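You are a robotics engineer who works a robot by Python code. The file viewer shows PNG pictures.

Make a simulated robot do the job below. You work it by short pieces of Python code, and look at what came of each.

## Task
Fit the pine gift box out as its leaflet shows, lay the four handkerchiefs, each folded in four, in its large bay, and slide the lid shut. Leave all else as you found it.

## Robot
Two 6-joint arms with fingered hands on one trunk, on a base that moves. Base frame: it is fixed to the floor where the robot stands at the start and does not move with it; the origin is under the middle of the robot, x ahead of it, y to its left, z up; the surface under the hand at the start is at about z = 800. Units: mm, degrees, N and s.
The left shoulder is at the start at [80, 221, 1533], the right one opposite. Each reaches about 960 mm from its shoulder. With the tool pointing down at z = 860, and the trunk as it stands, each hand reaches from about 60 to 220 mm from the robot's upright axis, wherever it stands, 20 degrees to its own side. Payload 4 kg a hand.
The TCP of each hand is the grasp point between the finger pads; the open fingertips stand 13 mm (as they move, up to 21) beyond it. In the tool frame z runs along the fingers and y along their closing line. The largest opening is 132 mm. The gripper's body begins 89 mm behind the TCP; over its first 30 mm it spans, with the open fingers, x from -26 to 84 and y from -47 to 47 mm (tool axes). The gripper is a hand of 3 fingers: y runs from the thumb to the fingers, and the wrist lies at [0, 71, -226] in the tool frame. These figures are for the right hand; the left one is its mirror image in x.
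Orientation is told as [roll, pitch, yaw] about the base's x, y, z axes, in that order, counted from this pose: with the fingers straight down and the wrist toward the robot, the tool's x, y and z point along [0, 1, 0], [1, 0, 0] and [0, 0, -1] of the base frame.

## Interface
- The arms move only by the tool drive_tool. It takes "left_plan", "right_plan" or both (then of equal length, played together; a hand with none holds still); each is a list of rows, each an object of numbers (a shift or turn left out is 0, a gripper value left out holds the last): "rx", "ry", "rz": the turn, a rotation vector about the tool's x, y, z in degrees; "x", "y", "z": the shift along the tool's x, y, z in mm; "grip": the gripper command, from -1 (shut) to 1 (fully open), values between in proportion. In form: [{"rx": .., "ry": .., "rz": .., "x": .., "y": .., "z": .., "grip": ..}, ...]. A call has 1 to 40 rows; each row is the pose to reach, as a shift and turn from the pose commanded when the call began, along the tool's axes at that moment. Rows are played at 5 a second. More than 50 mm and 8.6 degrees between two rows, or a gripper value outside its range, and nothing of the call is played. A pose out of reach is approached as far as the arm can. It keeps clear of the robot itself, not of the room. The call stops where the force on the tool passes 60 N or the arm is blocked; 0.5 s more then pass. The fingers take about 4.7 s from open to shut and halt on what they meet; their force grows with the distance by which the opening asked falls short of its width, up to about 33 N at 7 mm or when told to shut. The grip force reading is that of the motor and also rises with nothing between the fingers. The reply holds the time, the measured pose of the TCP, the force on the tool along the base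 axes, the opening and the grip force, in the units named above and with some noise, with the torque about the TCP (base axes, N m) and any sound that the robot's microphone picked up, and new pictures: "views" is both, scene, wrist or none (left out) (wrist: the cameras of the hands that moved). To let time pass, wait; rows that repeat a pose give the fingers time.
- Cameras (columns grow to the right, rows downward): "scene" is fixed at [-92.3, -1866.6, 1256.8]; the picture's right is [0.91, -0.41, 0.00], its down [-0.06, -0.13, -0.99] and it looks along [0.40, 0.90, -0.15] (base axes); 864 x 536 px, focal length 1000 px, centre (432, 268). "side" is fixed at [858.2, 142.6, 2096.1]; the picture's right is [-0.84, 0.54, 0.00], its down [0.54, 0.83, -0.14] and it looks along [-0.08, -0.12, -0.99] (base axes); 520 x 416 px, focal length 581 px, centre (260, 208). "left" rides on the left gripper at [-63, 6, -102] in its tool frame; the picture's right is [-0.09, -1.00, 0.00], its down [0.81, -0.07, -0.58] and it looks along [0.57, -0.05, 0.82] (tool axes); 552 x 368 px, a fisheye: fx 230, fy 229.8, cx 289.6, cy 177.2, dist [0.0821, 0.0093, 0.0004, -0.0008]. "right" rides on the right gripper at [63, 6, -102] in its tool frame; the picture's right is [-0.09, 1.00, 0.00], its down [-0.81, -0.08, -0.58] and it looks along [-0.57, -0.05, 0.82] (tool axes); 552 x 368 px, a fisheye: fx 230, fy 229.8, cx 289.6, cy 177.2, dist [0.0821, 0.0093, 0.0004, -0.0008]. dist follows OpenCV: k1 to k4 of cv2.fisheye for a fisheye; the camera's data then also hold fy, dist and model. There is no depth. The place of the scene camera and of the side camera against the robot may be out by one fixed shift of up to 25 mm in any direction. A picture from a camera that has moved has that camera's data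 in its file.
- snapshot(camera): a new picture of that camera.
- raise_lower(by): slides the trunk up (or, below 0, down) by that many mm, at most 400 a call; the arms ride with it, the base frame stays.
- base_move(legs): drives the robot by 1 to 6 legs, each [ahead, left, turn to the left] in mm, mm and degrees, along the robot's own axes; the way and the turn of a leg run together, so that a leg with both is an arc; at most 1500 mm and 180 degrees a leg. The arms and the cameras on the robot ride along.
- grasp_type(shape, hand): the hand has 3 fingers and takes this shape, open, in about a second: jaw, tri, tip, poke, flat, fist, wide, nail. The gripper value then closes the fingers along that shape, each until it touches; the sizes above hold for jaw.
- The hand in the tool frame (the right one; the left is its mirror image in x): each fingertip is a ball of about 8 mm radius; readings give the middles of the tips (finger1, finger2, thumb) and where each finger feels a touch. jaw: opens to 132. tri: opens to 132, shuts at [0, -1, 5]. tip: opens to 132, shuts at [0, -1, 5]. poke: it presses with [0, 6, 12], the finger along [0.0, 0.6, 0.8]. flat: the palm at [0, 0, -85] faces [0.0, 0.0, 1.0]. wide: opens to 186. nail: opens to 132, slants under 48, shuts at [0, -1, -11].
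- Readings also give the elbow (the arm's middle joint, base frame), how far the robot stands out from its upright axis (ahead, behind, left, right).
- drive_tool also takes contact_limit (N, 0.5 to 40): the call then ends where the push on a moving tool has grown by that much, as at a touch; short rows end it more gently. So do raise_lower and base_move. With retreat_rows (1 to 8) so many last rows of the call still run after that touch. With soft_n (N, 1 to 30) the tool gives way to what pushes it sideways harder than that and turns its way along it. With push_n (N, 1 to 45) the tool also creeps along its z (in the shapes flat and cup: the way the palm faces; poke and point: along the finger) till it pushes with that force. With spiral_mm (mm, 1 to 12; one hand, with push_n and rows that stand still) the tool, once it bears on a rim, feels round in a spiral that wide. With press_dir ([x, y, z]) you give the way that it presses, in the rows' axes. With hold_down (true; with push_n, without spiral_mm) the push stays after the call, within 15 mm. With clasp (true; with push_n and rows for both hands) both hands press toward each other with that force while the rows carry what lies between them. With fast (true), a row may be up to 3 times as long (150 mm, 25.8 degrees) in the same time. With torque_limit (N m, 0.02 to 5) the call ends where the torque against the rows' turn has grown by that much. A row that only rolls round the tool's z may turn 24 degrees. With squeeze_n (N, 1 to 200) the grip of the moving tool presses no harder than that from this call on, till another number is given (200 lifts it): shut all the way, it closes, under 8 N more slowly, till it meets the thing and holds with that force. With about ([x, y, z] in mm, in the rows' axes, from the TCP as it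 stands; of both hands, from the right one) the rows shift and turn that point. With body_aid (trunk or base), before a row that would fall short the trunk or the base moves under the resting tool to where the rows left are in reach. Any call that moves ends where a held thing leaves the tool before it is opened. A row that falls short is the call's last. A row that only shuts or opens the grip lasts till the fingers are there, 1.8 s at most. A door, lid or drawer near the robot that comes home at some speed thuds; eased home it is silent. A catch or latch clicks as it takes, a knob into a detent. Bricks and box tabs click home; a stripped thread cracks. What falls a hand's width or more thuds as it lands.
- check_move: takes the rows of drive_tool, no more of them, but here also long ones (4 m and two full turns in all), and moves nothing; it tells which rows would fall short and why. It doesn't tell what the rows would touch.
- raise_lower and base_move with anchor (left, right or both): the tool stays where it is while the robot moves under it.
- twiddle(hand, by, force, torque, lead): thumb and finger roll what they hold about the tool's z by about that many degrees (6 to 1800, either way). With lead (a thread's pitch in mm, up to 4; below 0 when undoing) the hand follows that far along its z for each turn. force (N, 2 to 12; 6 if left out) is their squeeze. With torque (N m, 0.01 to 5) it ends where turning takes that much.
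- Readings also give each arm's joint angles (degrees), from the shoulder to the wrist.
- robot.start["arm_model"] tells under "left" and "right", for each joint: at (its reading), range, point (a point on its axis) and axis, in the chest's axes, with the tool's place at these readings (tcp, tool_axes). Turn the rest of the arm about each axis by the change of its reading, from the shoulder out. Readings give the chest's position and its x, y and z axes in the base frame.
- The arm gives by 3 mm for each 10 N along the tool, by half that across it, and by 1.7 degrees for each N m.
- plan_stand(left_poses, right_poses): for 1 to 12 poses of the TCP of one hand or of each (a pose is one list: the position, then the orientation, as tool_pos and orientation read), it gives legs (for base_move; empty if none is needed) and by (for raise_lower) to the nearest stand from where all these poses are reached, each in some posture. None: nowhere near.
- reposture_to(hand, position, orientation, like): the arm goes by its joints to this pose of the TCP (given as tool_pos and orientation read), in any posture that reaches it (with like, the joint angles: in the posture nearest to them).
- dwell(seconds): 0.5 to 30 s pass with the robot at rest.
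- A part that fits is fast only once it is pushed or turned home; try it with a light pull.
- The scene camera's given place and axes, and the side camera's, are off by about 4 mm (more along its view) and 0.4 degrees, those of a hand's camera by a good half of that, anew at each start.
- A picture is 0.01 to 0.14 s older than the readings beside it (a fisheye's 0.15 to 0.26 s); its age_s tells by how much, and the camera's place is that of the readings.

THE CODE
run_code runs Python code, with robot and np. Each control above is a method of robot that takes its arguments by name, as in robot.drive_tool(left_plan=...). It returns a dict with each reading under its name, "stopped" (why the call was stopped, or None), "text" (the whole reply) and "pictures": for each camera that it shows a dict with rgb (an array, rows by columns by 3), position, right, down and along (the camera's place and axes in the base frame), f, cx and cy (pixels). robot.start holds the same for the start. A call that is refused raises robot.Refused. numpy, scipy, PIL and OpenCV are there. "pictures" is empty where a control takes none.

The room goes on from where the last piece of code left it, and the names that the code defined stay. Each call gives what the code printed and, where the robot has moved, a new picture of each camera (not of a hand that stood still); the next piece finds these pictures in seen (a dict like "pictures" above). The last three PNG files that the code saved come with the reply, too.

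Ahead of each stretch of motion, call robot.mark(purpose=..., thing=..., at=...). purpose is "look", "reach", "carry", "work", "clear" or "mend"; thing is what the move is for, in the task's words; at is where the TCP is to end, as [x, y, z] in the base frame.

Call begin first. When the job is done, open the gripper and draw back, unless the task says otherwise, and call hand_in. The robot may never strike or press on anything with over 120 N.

Request:
begin()

```text
The code runs in /workdir/runs/start0.
time_s: 0.0
left_tool_pos: [613.2, 295.1, 926.2]
left_orientation: [0.0, 0.1, 0.1]
left_wrist_force: [0.0, 0.0, 0.0]
left_wrist_torque: [0.0, 0.0, 0.0]
left_grip_width: 131.8
left_finger_force: 0.0
left_shape: jaw
left_fingertips: [[-13.1, 74.0, 5.3], [12.3, 74.1, 5.0], [-0.7, -75.3, 3.8]]
left_joint angles: [7.1, 44.2, 0.0, 28.8, -4.9, -112.7, -7.3]
left_elbow: [367.0, 256.0, 1290.0]
right_tool_pos: [599.6, -321.8, 926.5]
right_orientation: [0.1, 0.1, -0.1]
right_wrist_force: [0.0, 0.0, 0.0]
right_wrist_torque: [0.0, 0.0, 0.0]
right_grip_width: 131.8
right_finger_force: 0.1
right_shape: jaw
right_fingertips: [[12.4, 73.5, 5.7], [-12.6, 73.8, 4.6], [0.6, -75.4, 4.1]]
right_joint angles: [9.8, 40.2, 0.0, 36.4, -6.8, -115.9, -10.5]
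right_elbow: [347.0, -267.0, 1271.0]
trunk travel left (down, up): [-785.0, 55.0]
robot x, y, heading: [-2.4, 0.0, -0.1]
stands out: [740.0, 290.0, 340.0, 370.0]
chest position: [5.6, -0.1, 1532.4]
chest axes: [[1.0, 0.0, -0.0037], [0.0, 1.0, 0.0001], [0.0037, -0.0001, 1.0]]
at 0 s; pictures: scene, right, left, side
```

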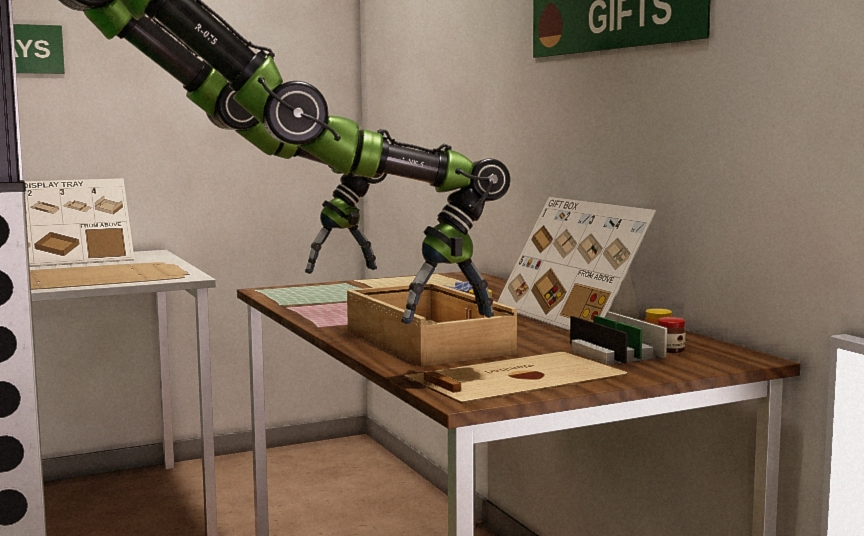

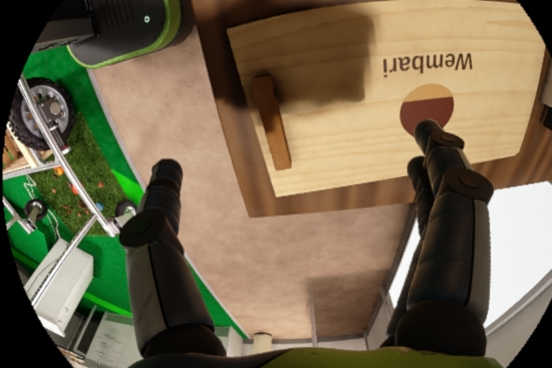

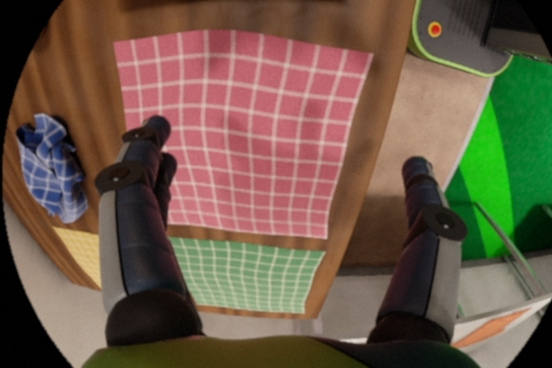

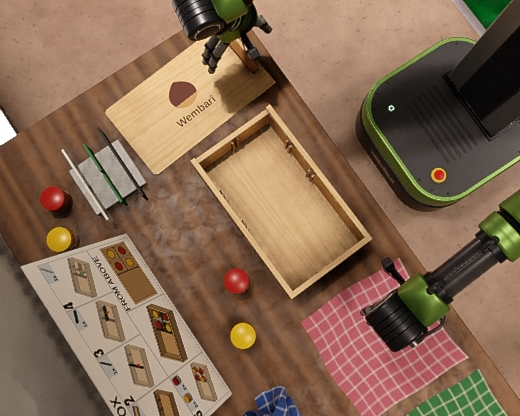

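```python
from PIL import Image
import cv2, os
print(robot.start.keys())
P=robot.start['pictures']
for k,v in P.items():
    print(k,{a:(b if a!='rgb' else b.shape) for a,b in v.items()})
def crop(p,box,s,name):
    rgb=p['rgb'] if isinstance(p,dict) else p
    im=Image.fromarray(np.asarray(rgb).astype(np.uint8)).crop(box)
    im=im.resize((int(im.width*s),int(im.height*s)),Image.LANCZOS); im.save(name); return im
crop(P['scene'],(480,180,720,380),5,'a.png')
im=Image.fromarray(P['side']['rgb']).crop((10,220,250,416)).resize((1200,980),Image.LANCZOS).rotate(180); im.save('b.png')
crop(P['side'],(20,20,400,320),3.2,'c.png')
print(robot.start['arm_model'])
print([m for m in dir(robot) if not m.startswith('_')])
```

```text
dict_keys(['stopped', 'text', 'time_s', 'left_tool_pos', 'left_orientation', 'left_wrist_force', 'left_wrist_torque', 'left_grip_width', 'left_finger_force', 'left_shape', 'left_fingertips', 'left_joint angles', 'left_elbow', 'right_tool_pos', 'right_orientation', 'right_wrist_force', 'right_wrist_torque', 'right_grip_width', 'right_finger_force', 'right_shape', 'right_fingertips', 'right_joint angles', 'right_elbow', 'trunk travel left (down, up)', 'robot x, y, heading', 'stands out', 'chest position', 'chest axes', 'pictures', 'arm_model'])
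scene {'position': array([  -92.3, -1866.6,  1256.8]), 'right': array([ 0.9137, -0.4064,  0.    ]), 'down': array([-0.059 , -0.1327, -0.9894]), 'along': array([ 0.4021,  0.904 , -0.1453]), 'f': 1000.2, 'cx': 432.0, 'cy': 268.0, 'age_s': 0.042, 'rgb': (536, 864, 3)}
right {'position': array([ 605.4, -258.9, 1028.9]), 'right': array([ 0.9955, -0.0944, -0.0024]), 'down': array([-0.0759, -0.816 ,  0.5731]), 'along': array([-0.056 , -0.5704, -0.8195]), 'f': 230.0, 'cx': 289.6, 'cy': 177.2, 'fy': 229.8, 'dist': array([ 0.0821,  0.0093,  0.0004, -0.0008]), 'model': 'fisheye', 'age_s': 0.211, 'rgb': (368, 552, 3)}
left {'position': array([ 619.5,  231.2, 1028.2]), 'right': array([-0.9956, -0.0939,  0.0027]), 'down': array([-0.0751,  0.8135,  0.5767]), 'along': array([-0.0563,  0.574 , -0.8169]), 'f': 230.0, 'cx': 289.6, 'cy': 177.2, 'fy': 229.8, 'dist': array([ 0.0821,  0.0093,  0.0004, -0.0008]), 'model': 'fisheye', 'age_s': 0.235, 'rgb': (368, 552, 3)}
side {'position': array([ 858.2,  142.6, 2096.1]), 'right': array([-0.839 ,  0.5441,  0.    ]), 'down': array([ 0.5384,  0.8302, -0.1443]), 'along': array([-0.0785, -0.1211, -0.9895]), 'f': 580.8, 'cx': 260.0, 'cy': 208.0, 'age_s': 0.033, 'rgb': (416, 520, 3)}
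{'left': {'at': [7.07, 44.23, 0.0, 28.8, -4.87, -112.67, -7.26], 'range': [[-107.0, 107.0], [-66.0, 124.0], [0.0, 0.0], [2.0, 147.0], [-164.0, 164.0], [-115.0, 115.0], [-172.0, 172.0]], 'point': [[74.0, 220.9, 104.0], [74.4, 220.9, 0.4], [152.5, 230.6, -79.9], [361.8, 256.5, -240.8], [455.0, 268.0, -308.6], [676.0, 295.3, -375.7], [631.3, 295.3, -429.5]], 'axis': [[-0.0037, 0.0001, 1.0], [0.1231, -0.9924, 0.0005], [0.0, 0.0, 0.0], [0.1231, -0.9924, 0.0005], [-0.9503, -0.1177, 0.2883], [0.0983, -0.9919, -0.0808], [0.639, 0.0006, 0.7692]], 'slides': [False, False, False, False, False, False, False], 'tcp': [606.4, 295.3, -601.7], 'tool_axes': [[-0.001, 1.0, 0.0], [1.0, 0.001, 0.005], [0.005, 0.0, -1.0]]}, 'right': {'at': [9.8, 40.23, 0.0, 36.38, -6.85, -115.92, -10.52], 'range': [[-107.0, 107.0], [-66.0, 124.0], [0.0, 0.0], [2.0, 147.0], [-164.0, 164.0], [-115.0, 115.0], [-172.0, 172.0]], 'point': [[74.0, -220.7, 104.0], [74.4, -220.7, 0.4], [146.3, -233.1, -85.2], [342.5, -266.9, -260.4], [439.0, -283.5, -322.3], [662.1, -322.1, -375.3], [617.5, -321.9, -429.2]], 'axis': [[0.0037, -0.0001, -1.0], [-0.1702, -0.9854, -0.0006], [0.0, 0.0, 0.0], [-0.1702, -0.9854, -0.0006], [0.9595, -0.1656, -0.228], [-0.1422, -0.9831, 0.1156], [-0.6383, 0.0019, -0.7698]], 'slides': [False, False, False, False, False, False, False], 'tcp': [592.8, -321.7, -601.3], 'tool_axes': [[0.0017, 1.0, 0.001], [1.0, -0.0017, 0.0059], [0.0059, 0.001, -1.0]]}}
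['Refused', 'start']
at 0 s; pictures: a.png, b.png, c.png
```

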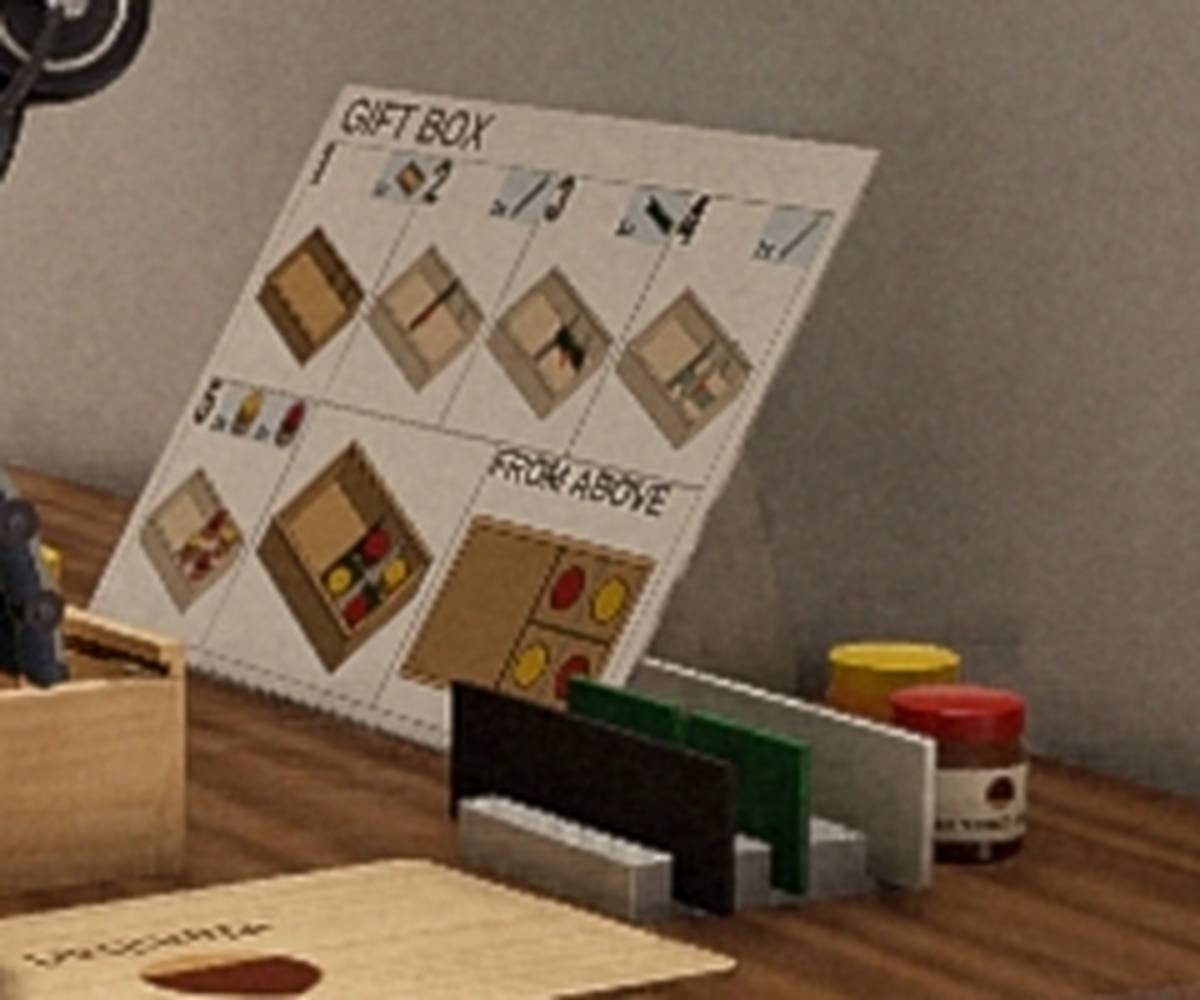

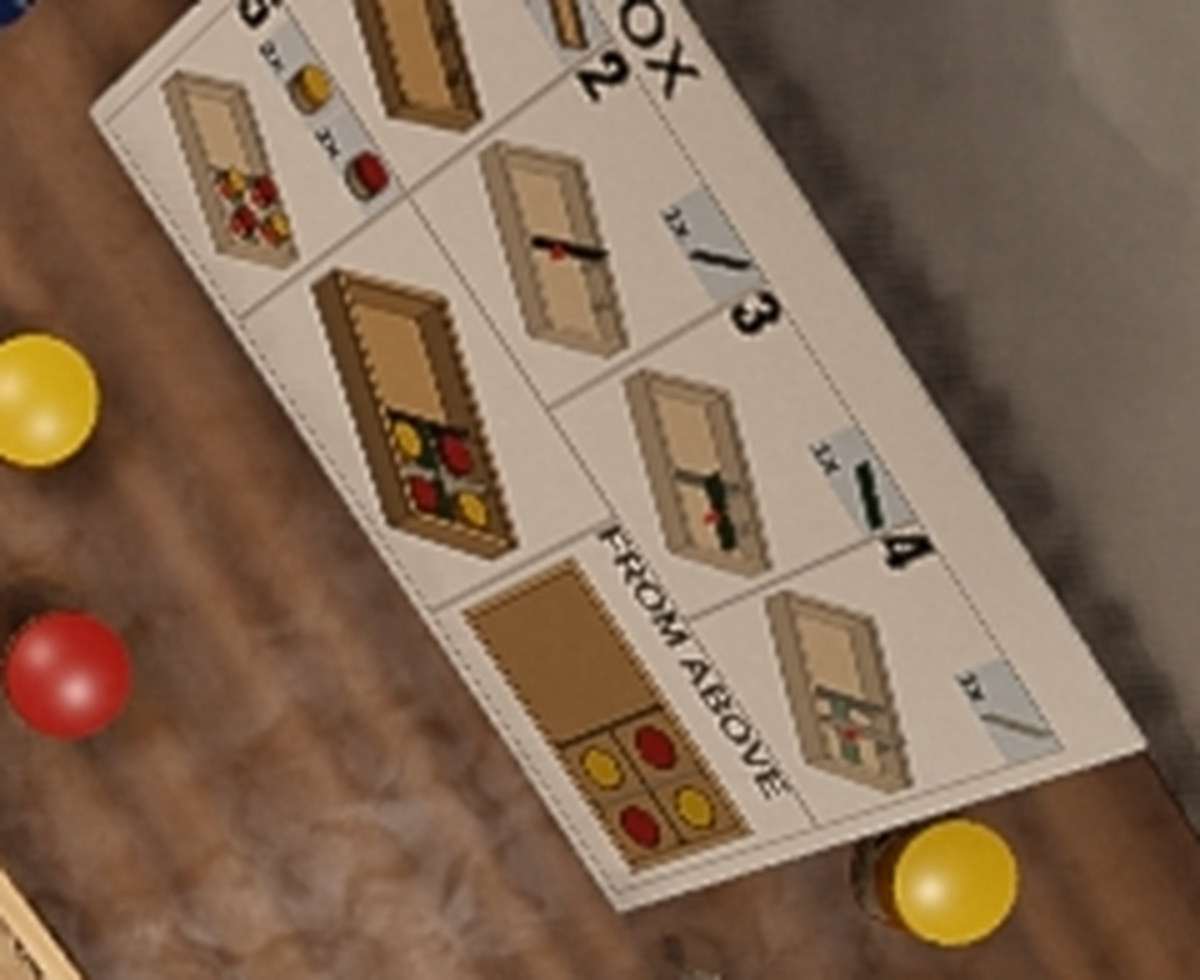

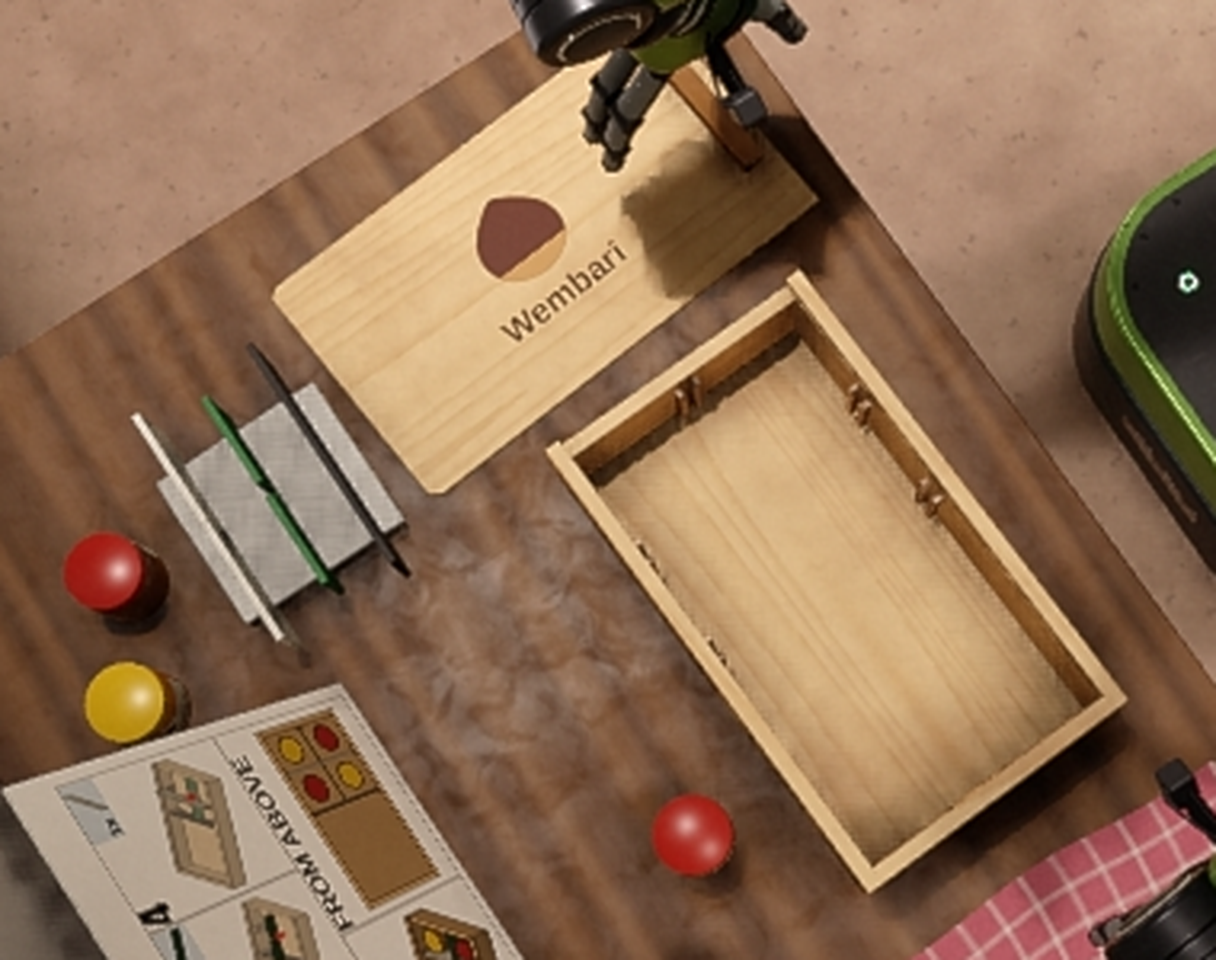

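```python
import time
def snap(cam):
    r=robot.snapshot(camera=cam)
    return r['pictures'][cam]
def avg(cam,n=6):
    ps=[snap(cam) for i in range(n)]
    p=dict(ps[-1]); p['rgb']=np.clip(np.mean([q['rgb'].astype(float) for q in ps],0),0,255).round().astype(np.uint8); return p
def proj(p,X):
    X=np.asarray(X,float); d=X-np.asarray(p['position'])
    x=d@np.asarray(p['right']); y=d@np.asarray(p['down']); z=d@np.asarray(p['along'])
    if p.get('model')=='fisheye':
        r=np.hypot(x,y); th=np.arctan2(r,z); k=p['dist']
        td=th*(1+k[0]*th**2+k[1]*th**4+k[2]*th**6+k[3]*th**8)
        s=td/np.maximum(r,1e-9)
        return np.stack([p['cx']+p['f']*x*s,p['cy']+p['fy']*y*s],-1)
    return np.stack([p['cx']+p['f']*x/z,p['cy']+p['f']*y/z],-1)
def ray(p,u,v):
    if p.get('model')=='fisheye':
        a=(u-p['cx'])/p['f']; b=(v-p['cy'])/p['fy']; td=np.hypot(a,b); th=td; k=p['dist']
        for i in range(30):
            f=th*(1+k[0]*th**2+k[1]*th**4+k[2]*th**6+k[3]*th**8)-td
            df=1+3*k[0]*th**2+5*k[1]*th**4+7*k[2]*th**6+9*k[3]*th**8
            th-=f/df
        s=np.sin(th)/max(td,1e-9); d=np.array([a*s,b*s,np.cos(th)])
    else:
        d=np.array([(u-p['cx'])/p['f'],(v-p['cy'])/p['f'],1.])
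    w=d[0]*np.asarray(p['right'])+d[1]*np.asarray(p['down'])+d[2]*np.asarray(p['along'])
    return w/np.linalg.norm(w)
def hit(p,u,v,z):
    w=ray(p,u,v); o=np.asarray(p['position']); return o+w*(z-o[2])/w[2]
def tri(obs):
    A=np.zeros((3,3)); b=np.zeros(3)
    for p,u,v in obs:
        w=ray(p,u,v); M=np.eye(3)-np.outer(w,w); A+=M; b+=M@np.asarray(p['position'])
    X=np.linalg.solve(A,b)
    return X,[np.round(proj(p,X)-[u,v],1) for p,u,v in obs]
from PIL import ImageDraw
def ortho(p,xr,yr,z,s,name=None,grid=50):
    # picture up = +x, picture left = +y
    xs=np.arange(xr[1],xr[0],-1/s); ys=np.arange(yr[1],yr[0],-1/s)
    Y,X=np.meshgrid(ys,xs); uv=proj(p,np.stack([X,Y,np.full_like(X,z)],-1)).astype(np.float32)
    im=cv2.remap(p['rgb'],uv[...,0],uv[...,1],cv2.INTER_CUBIC)
    im=Image.fromarray(im); 
    if grid:
        d=ImageDraw.Draw(im,'RGBA')
        for x in np.arange(np.ceil(xr[0]/grid)*grid,xr[1],grid):
            d.line([(0,(xr[1]-x)*s),(im.width,(xr[1]-x)*s)],fill=(0,255,255,70)); d.text((2,(xr[1]-x)*s),str(int(x)),fill=(255,255,0,255))
        for y in np.arange(np.ceil(yr[0]/grid)*grid,yr[1],grid):
            d.line([((yr[1]-y)*s,0),((yr[1]-y)*s,im.height)],fill=(0,255,255,70)); d.text(((yr[1]-y)*s,2),str(int(y)),fill=(255,255,0,255))
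    if name: im.save(name)
    return im
S0=avg('scene',8); T0=avg('side',8); L0=avg('left',6); R0=avg('right',6)
ortho(T0,(450,1300),(-550,650),800,1.1,'a.png')
crop(S0,(220,220,560,440),4,'b.png')
ortho(L0,(450,1300),(50,1000),800,1.2,'c.png')
```

```text
at 0 s; pictures: a.png, b.png, c.png
```

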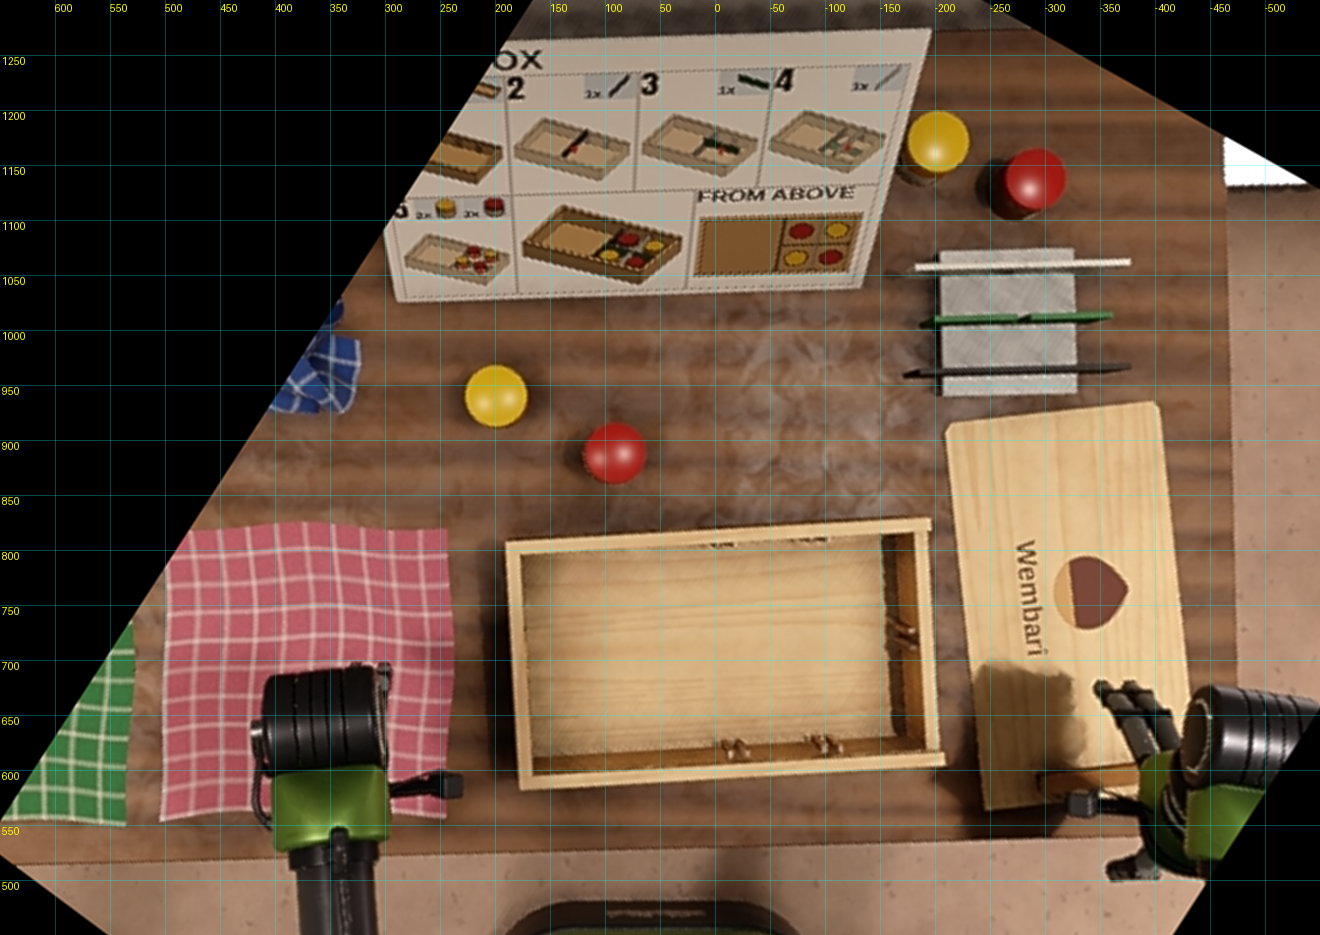

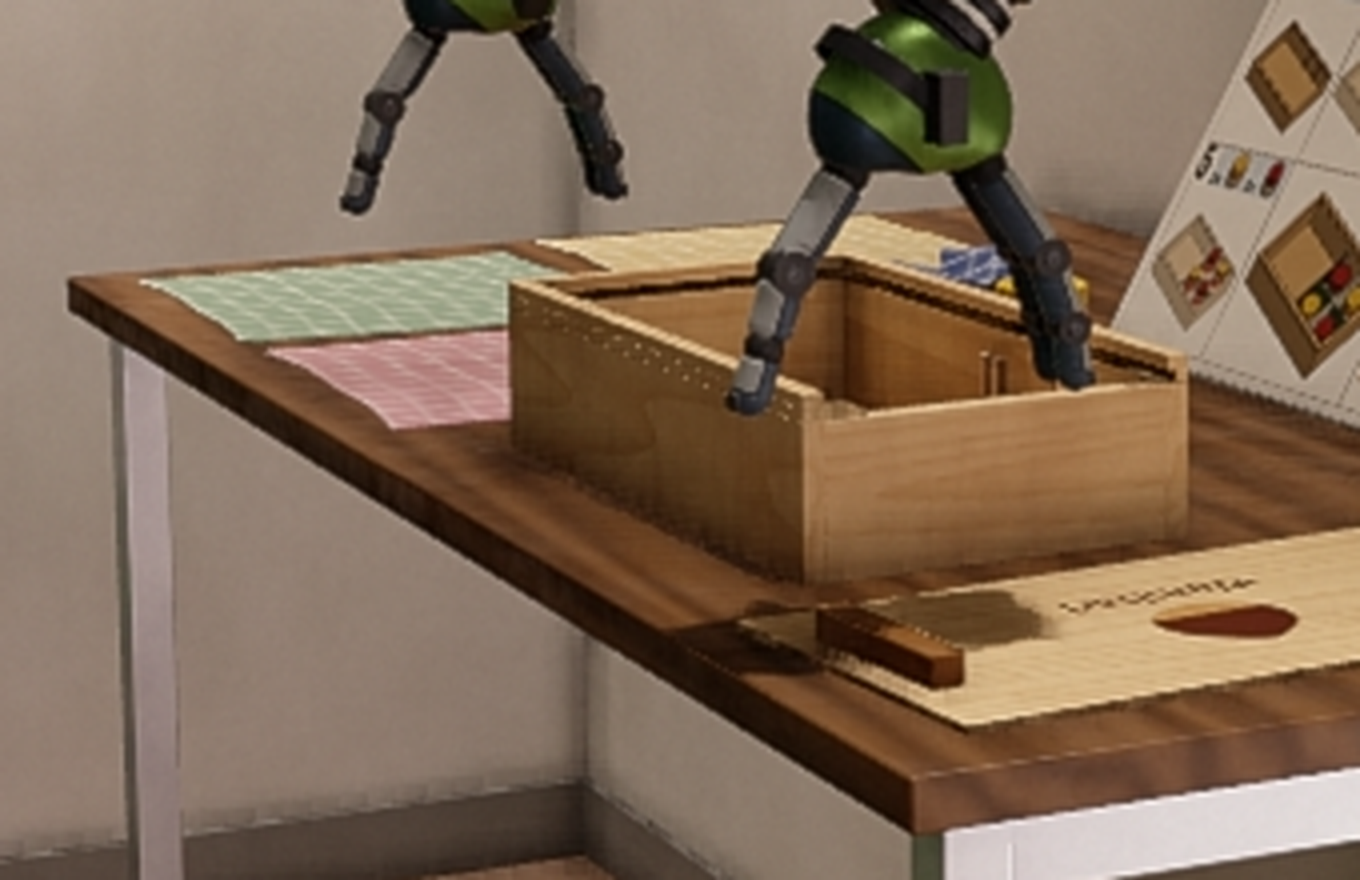

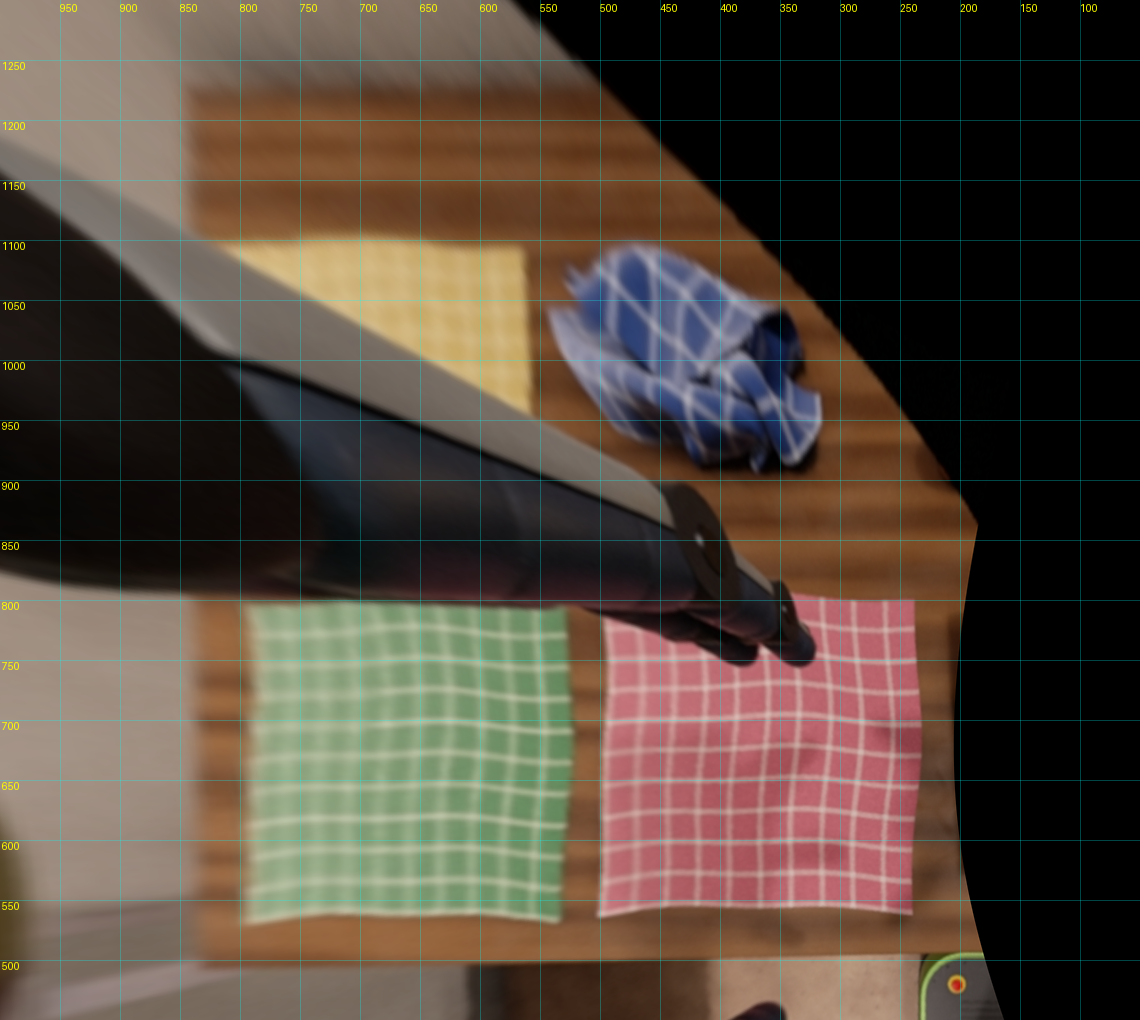

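```python
ortho(R0,(450,1100),(-550,-100),800,1.8,'a.png')
crop(T0,(180,95,380,305),6,'b.png')
crop(S0,(335,270,535,380),7,'c.png')
```

```text
at 0 s; pictures: a.png, b.png, c.png
```

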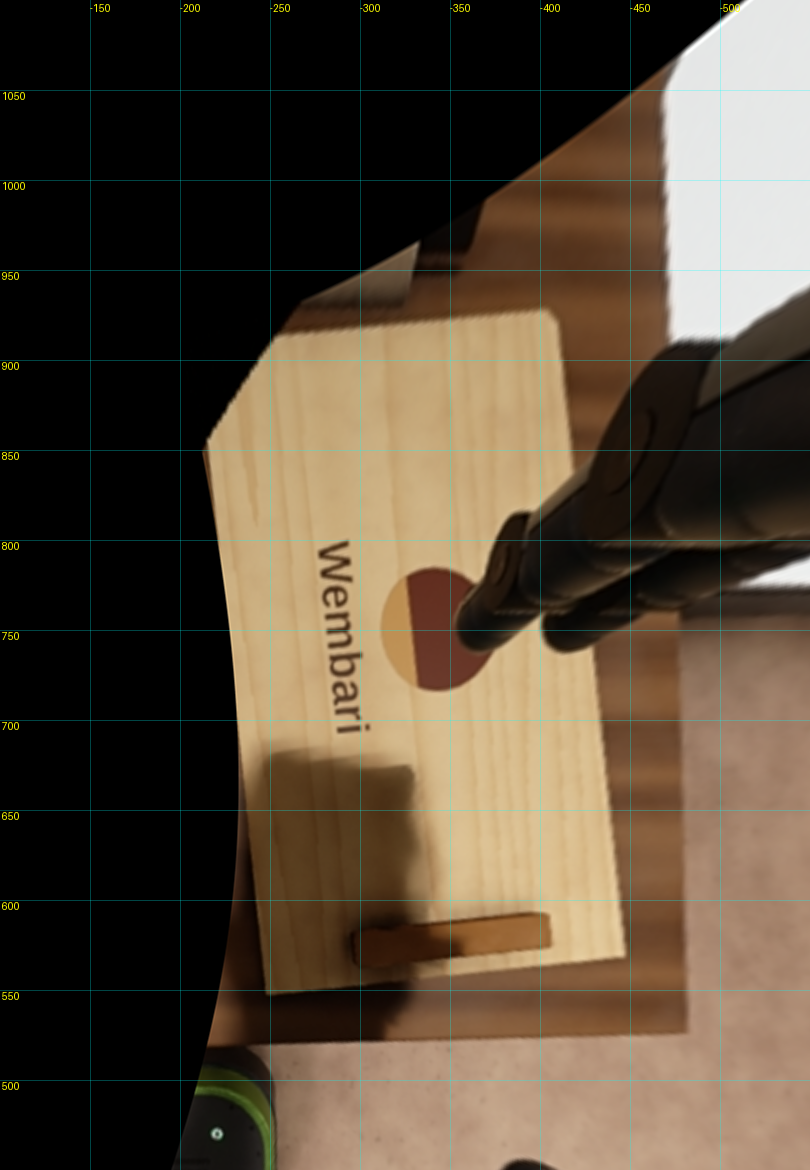

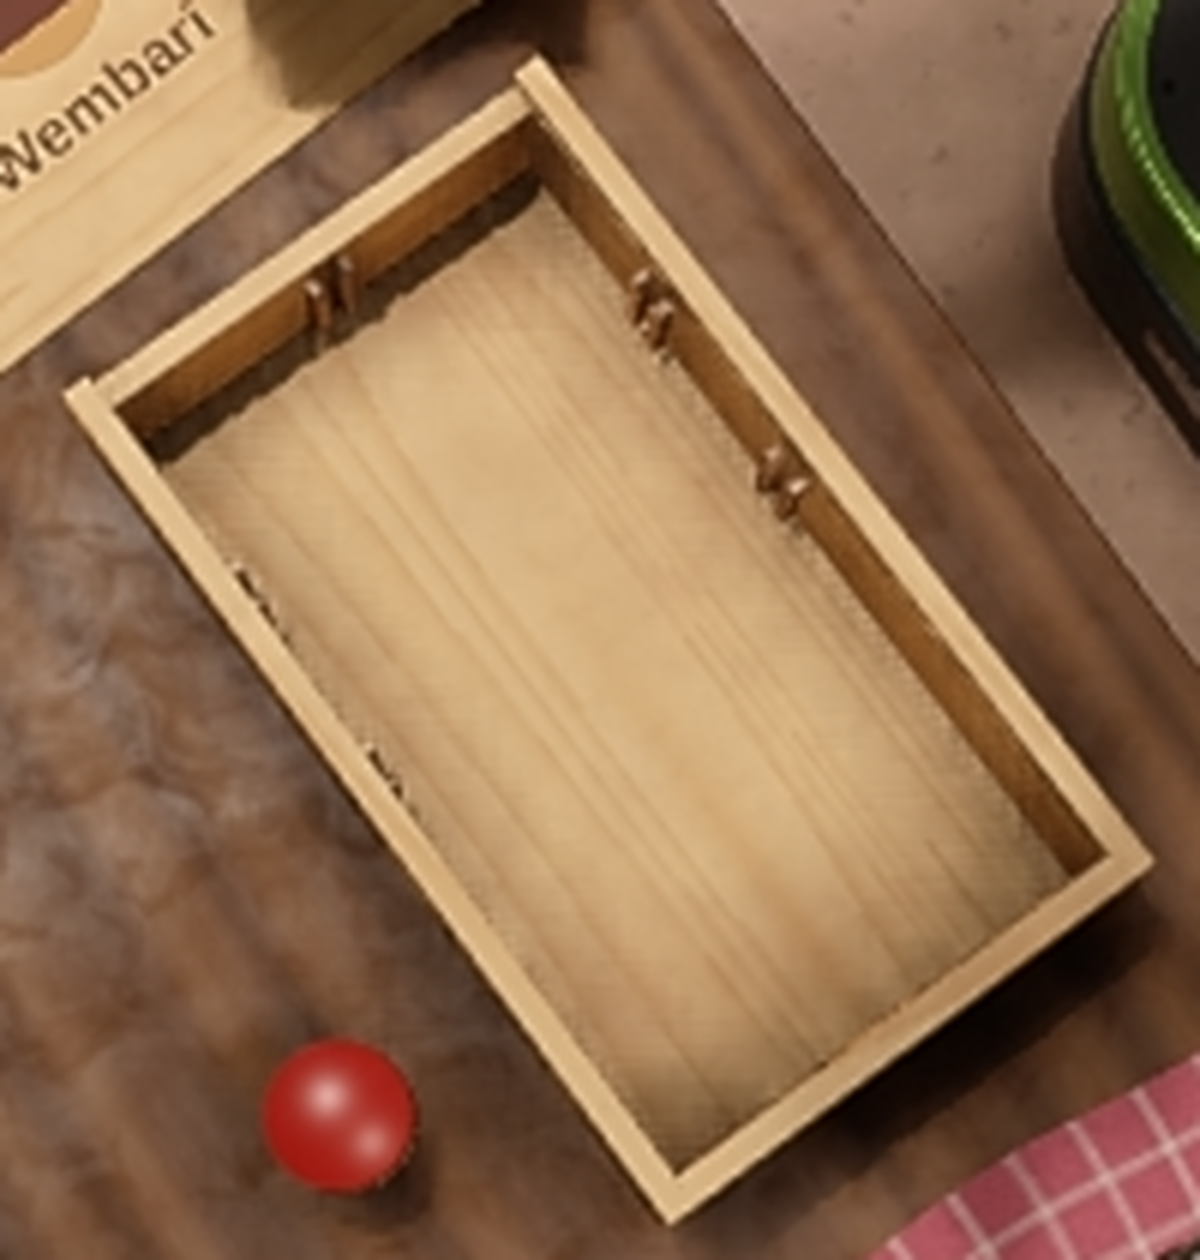

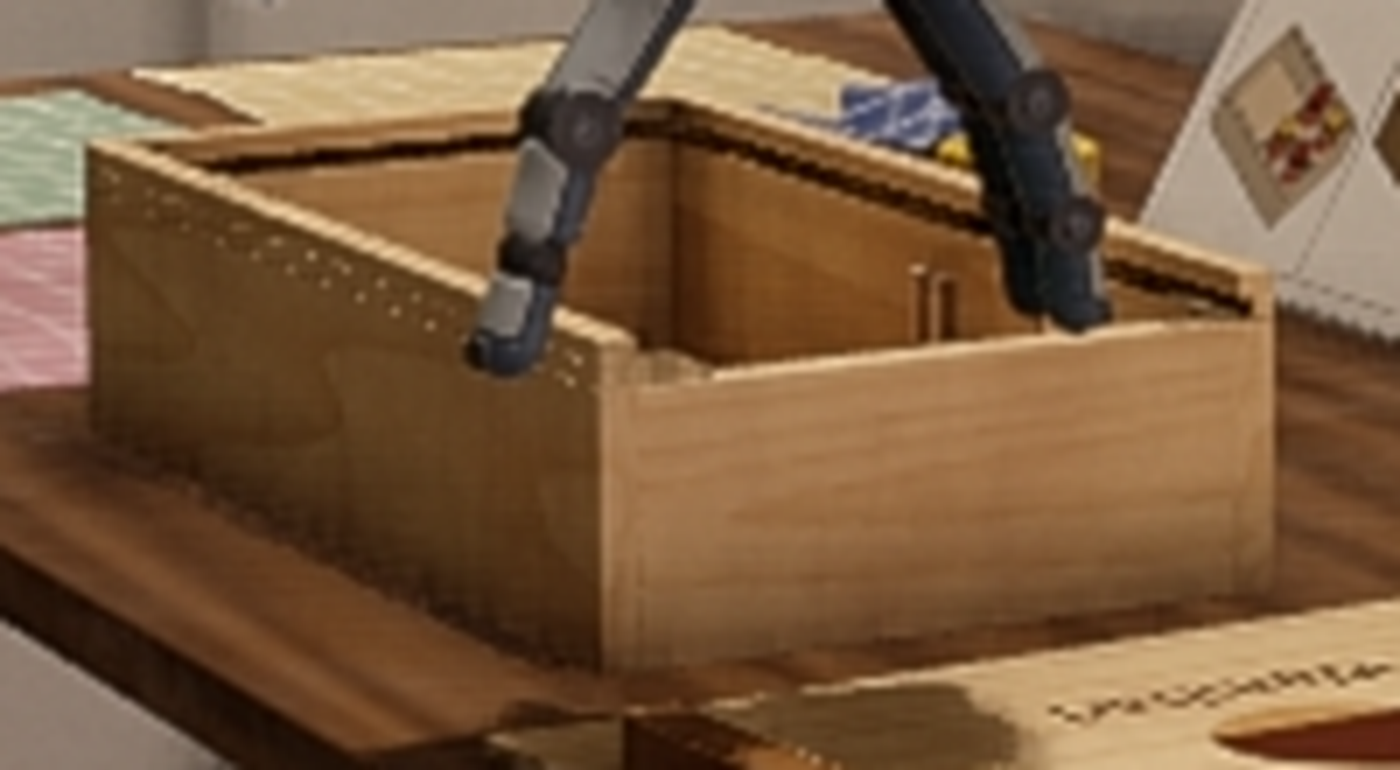

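```python
def tiles(items,name,h=14,s=10,cols=4):
    # items: (label,p,u,v) ; shows patch centred on (u,v) [pixel-centre coords], cross marks
    W=2*h*s; rows=(len(items)+cols-1)//cols
    out=Image.new('RGB',(cols*W,rows*W))
    for i,(lab,p,u,v) in enumerate(items):
        g=(np.arange(W)+0.5)/s-h
        U,V=np.meshgrid(u+g,v+g)
        im=Image.fromarray(cv2.remap(p['rgb'],U.astype(np.float32),V.astype(np.float32),cv2.INTER_CUBIC))
        d=ImageDraw.Draw(im,'RGBA')
        c=W/2
        for k in range(-h,h+1,1):
            L=6 if k%5==0 else 2
            if k!=0:
                d.line([(c+k*s,c-L),(c+k*s,c+L)],fill=(0,255,255,160)); d.line([(c-L,c+k*s),(c+L,c+k*s)],fill=(0,255,255,160))
        d.ellipse([c-2,c-2,c+2,c+2],outline=(255,0,0,255))
        d.text((3,3),f'{lab} {u:.1f},{v:.1f}',fill=(255,255,0,255))
        d.rectangle([0,0,W-1,W-1],outline=(0,0,0,255))
        out.paste(im,((i%cols)*W,(i//cols)*W))
    out.save(name)
cams={'S':S0,'T':T0,'L':L0,'R':R0}
obs={
'lidNL':{'R':(227,29),'T':(275.3,82),'S':(403.5,374.5)},
'lidNR':{'R':(278,196),'S':(461,401)},
'tabNR':{'R':(250,216.5),'S':(448,413.5)},
'tabNL':{'L':(317,318),'S':(237,289)},
'pinkNR':{'L':(373,53.5),'T':(400,258),'S':(317,327)},
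'pinkNL':{'L':(327,238),'T':(468,357),'S':(286,307)},
'pinkFR':{'L':(113,42),'T':(301,323)},
'greenNR':{'L':(325,251),'T':(476,369),'S':(281,305)},
'boxNR':{'T':(269.5,103.5),'S':(420.5,319)},
'boxFR':{'T':(190.5,160.5),'S':(516.5,308)},
'boxNL':{'T':(372,238),'S':(347,290.5)},
'lidW':{'R':(472,54),'T':(177,122.5)},
}
items=[(k+' '+c,cams[c],*uv) for k,o in obs.items() for c,uv in o.items()]
tiles(items[:15],'a.png',cols=5); tiles(items[15:],'b.png',cols=5)
```

```text
at 0 s; pictures: a.png, b.png
```

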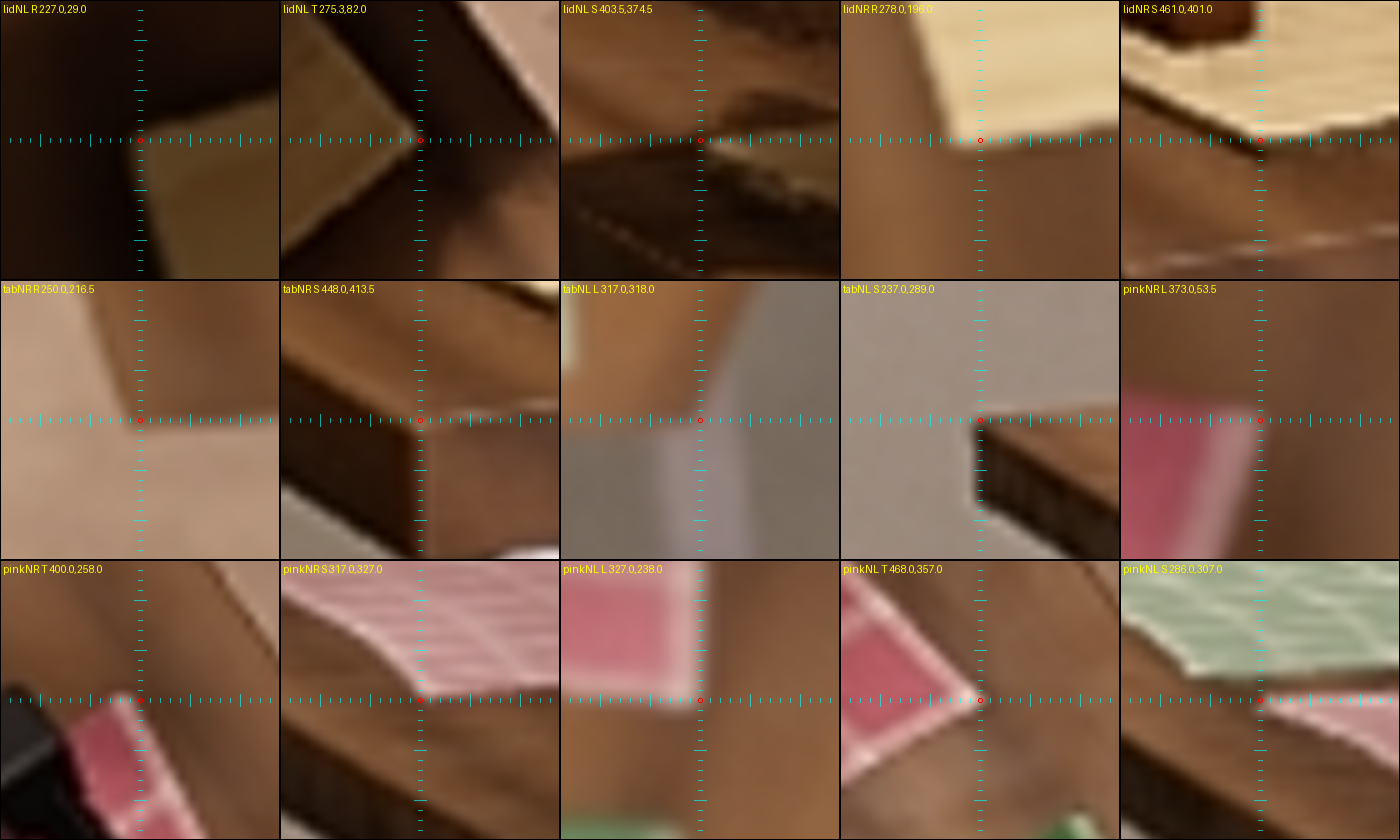

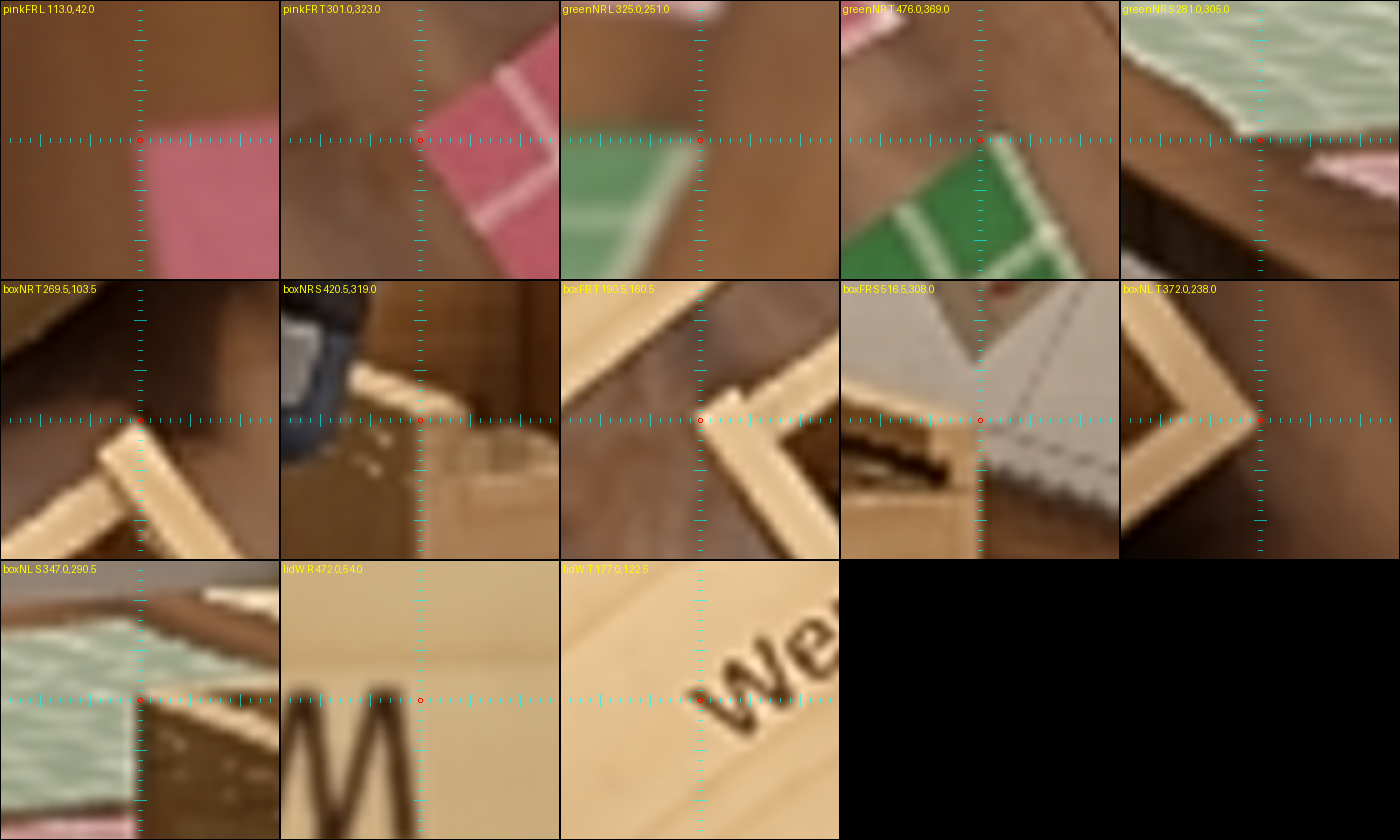

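```python
from scipy.spatial.transform import Rotation as Rot
from scipy.optimize import least_squares
RB=np.array([[0,1,0],[1,0,0],[0,0,-1.]]).T
def o2R(o): return Rot.from_euler('xyz',o,degrees=True).as_matrix()@RB
def R2o(R): return Rot.from_matrix(R@RB.T).as_euler('xyz',degrees=True)
st=robot.start
tips={}
for h in ('left','right'):
    R=o2R(st[h+'_orientation']); 
    for i,t in enumerate(st[h+'_fingertips']):
        tips[h[0]+str(i)]=np.array(st[h+'_tool_pos'])+R@np.array(t)
items=[]
for k,X in tips.items():
    for c in 'ST':
        items.append((k+c,cams[c],*proj(cams[c],X)))
for k,X in tips.items():
    c=k[0].upper(); items.append((k+c,cams[c],*proj(cams[c],X)))
tiles(items[:12],'a.png',h=20,s=7,cols=4)
tiles(items[12:],'b.png',h=24,s=7,cols=3)
```

```text
at 0 s; pictures: a.png, b.png
```

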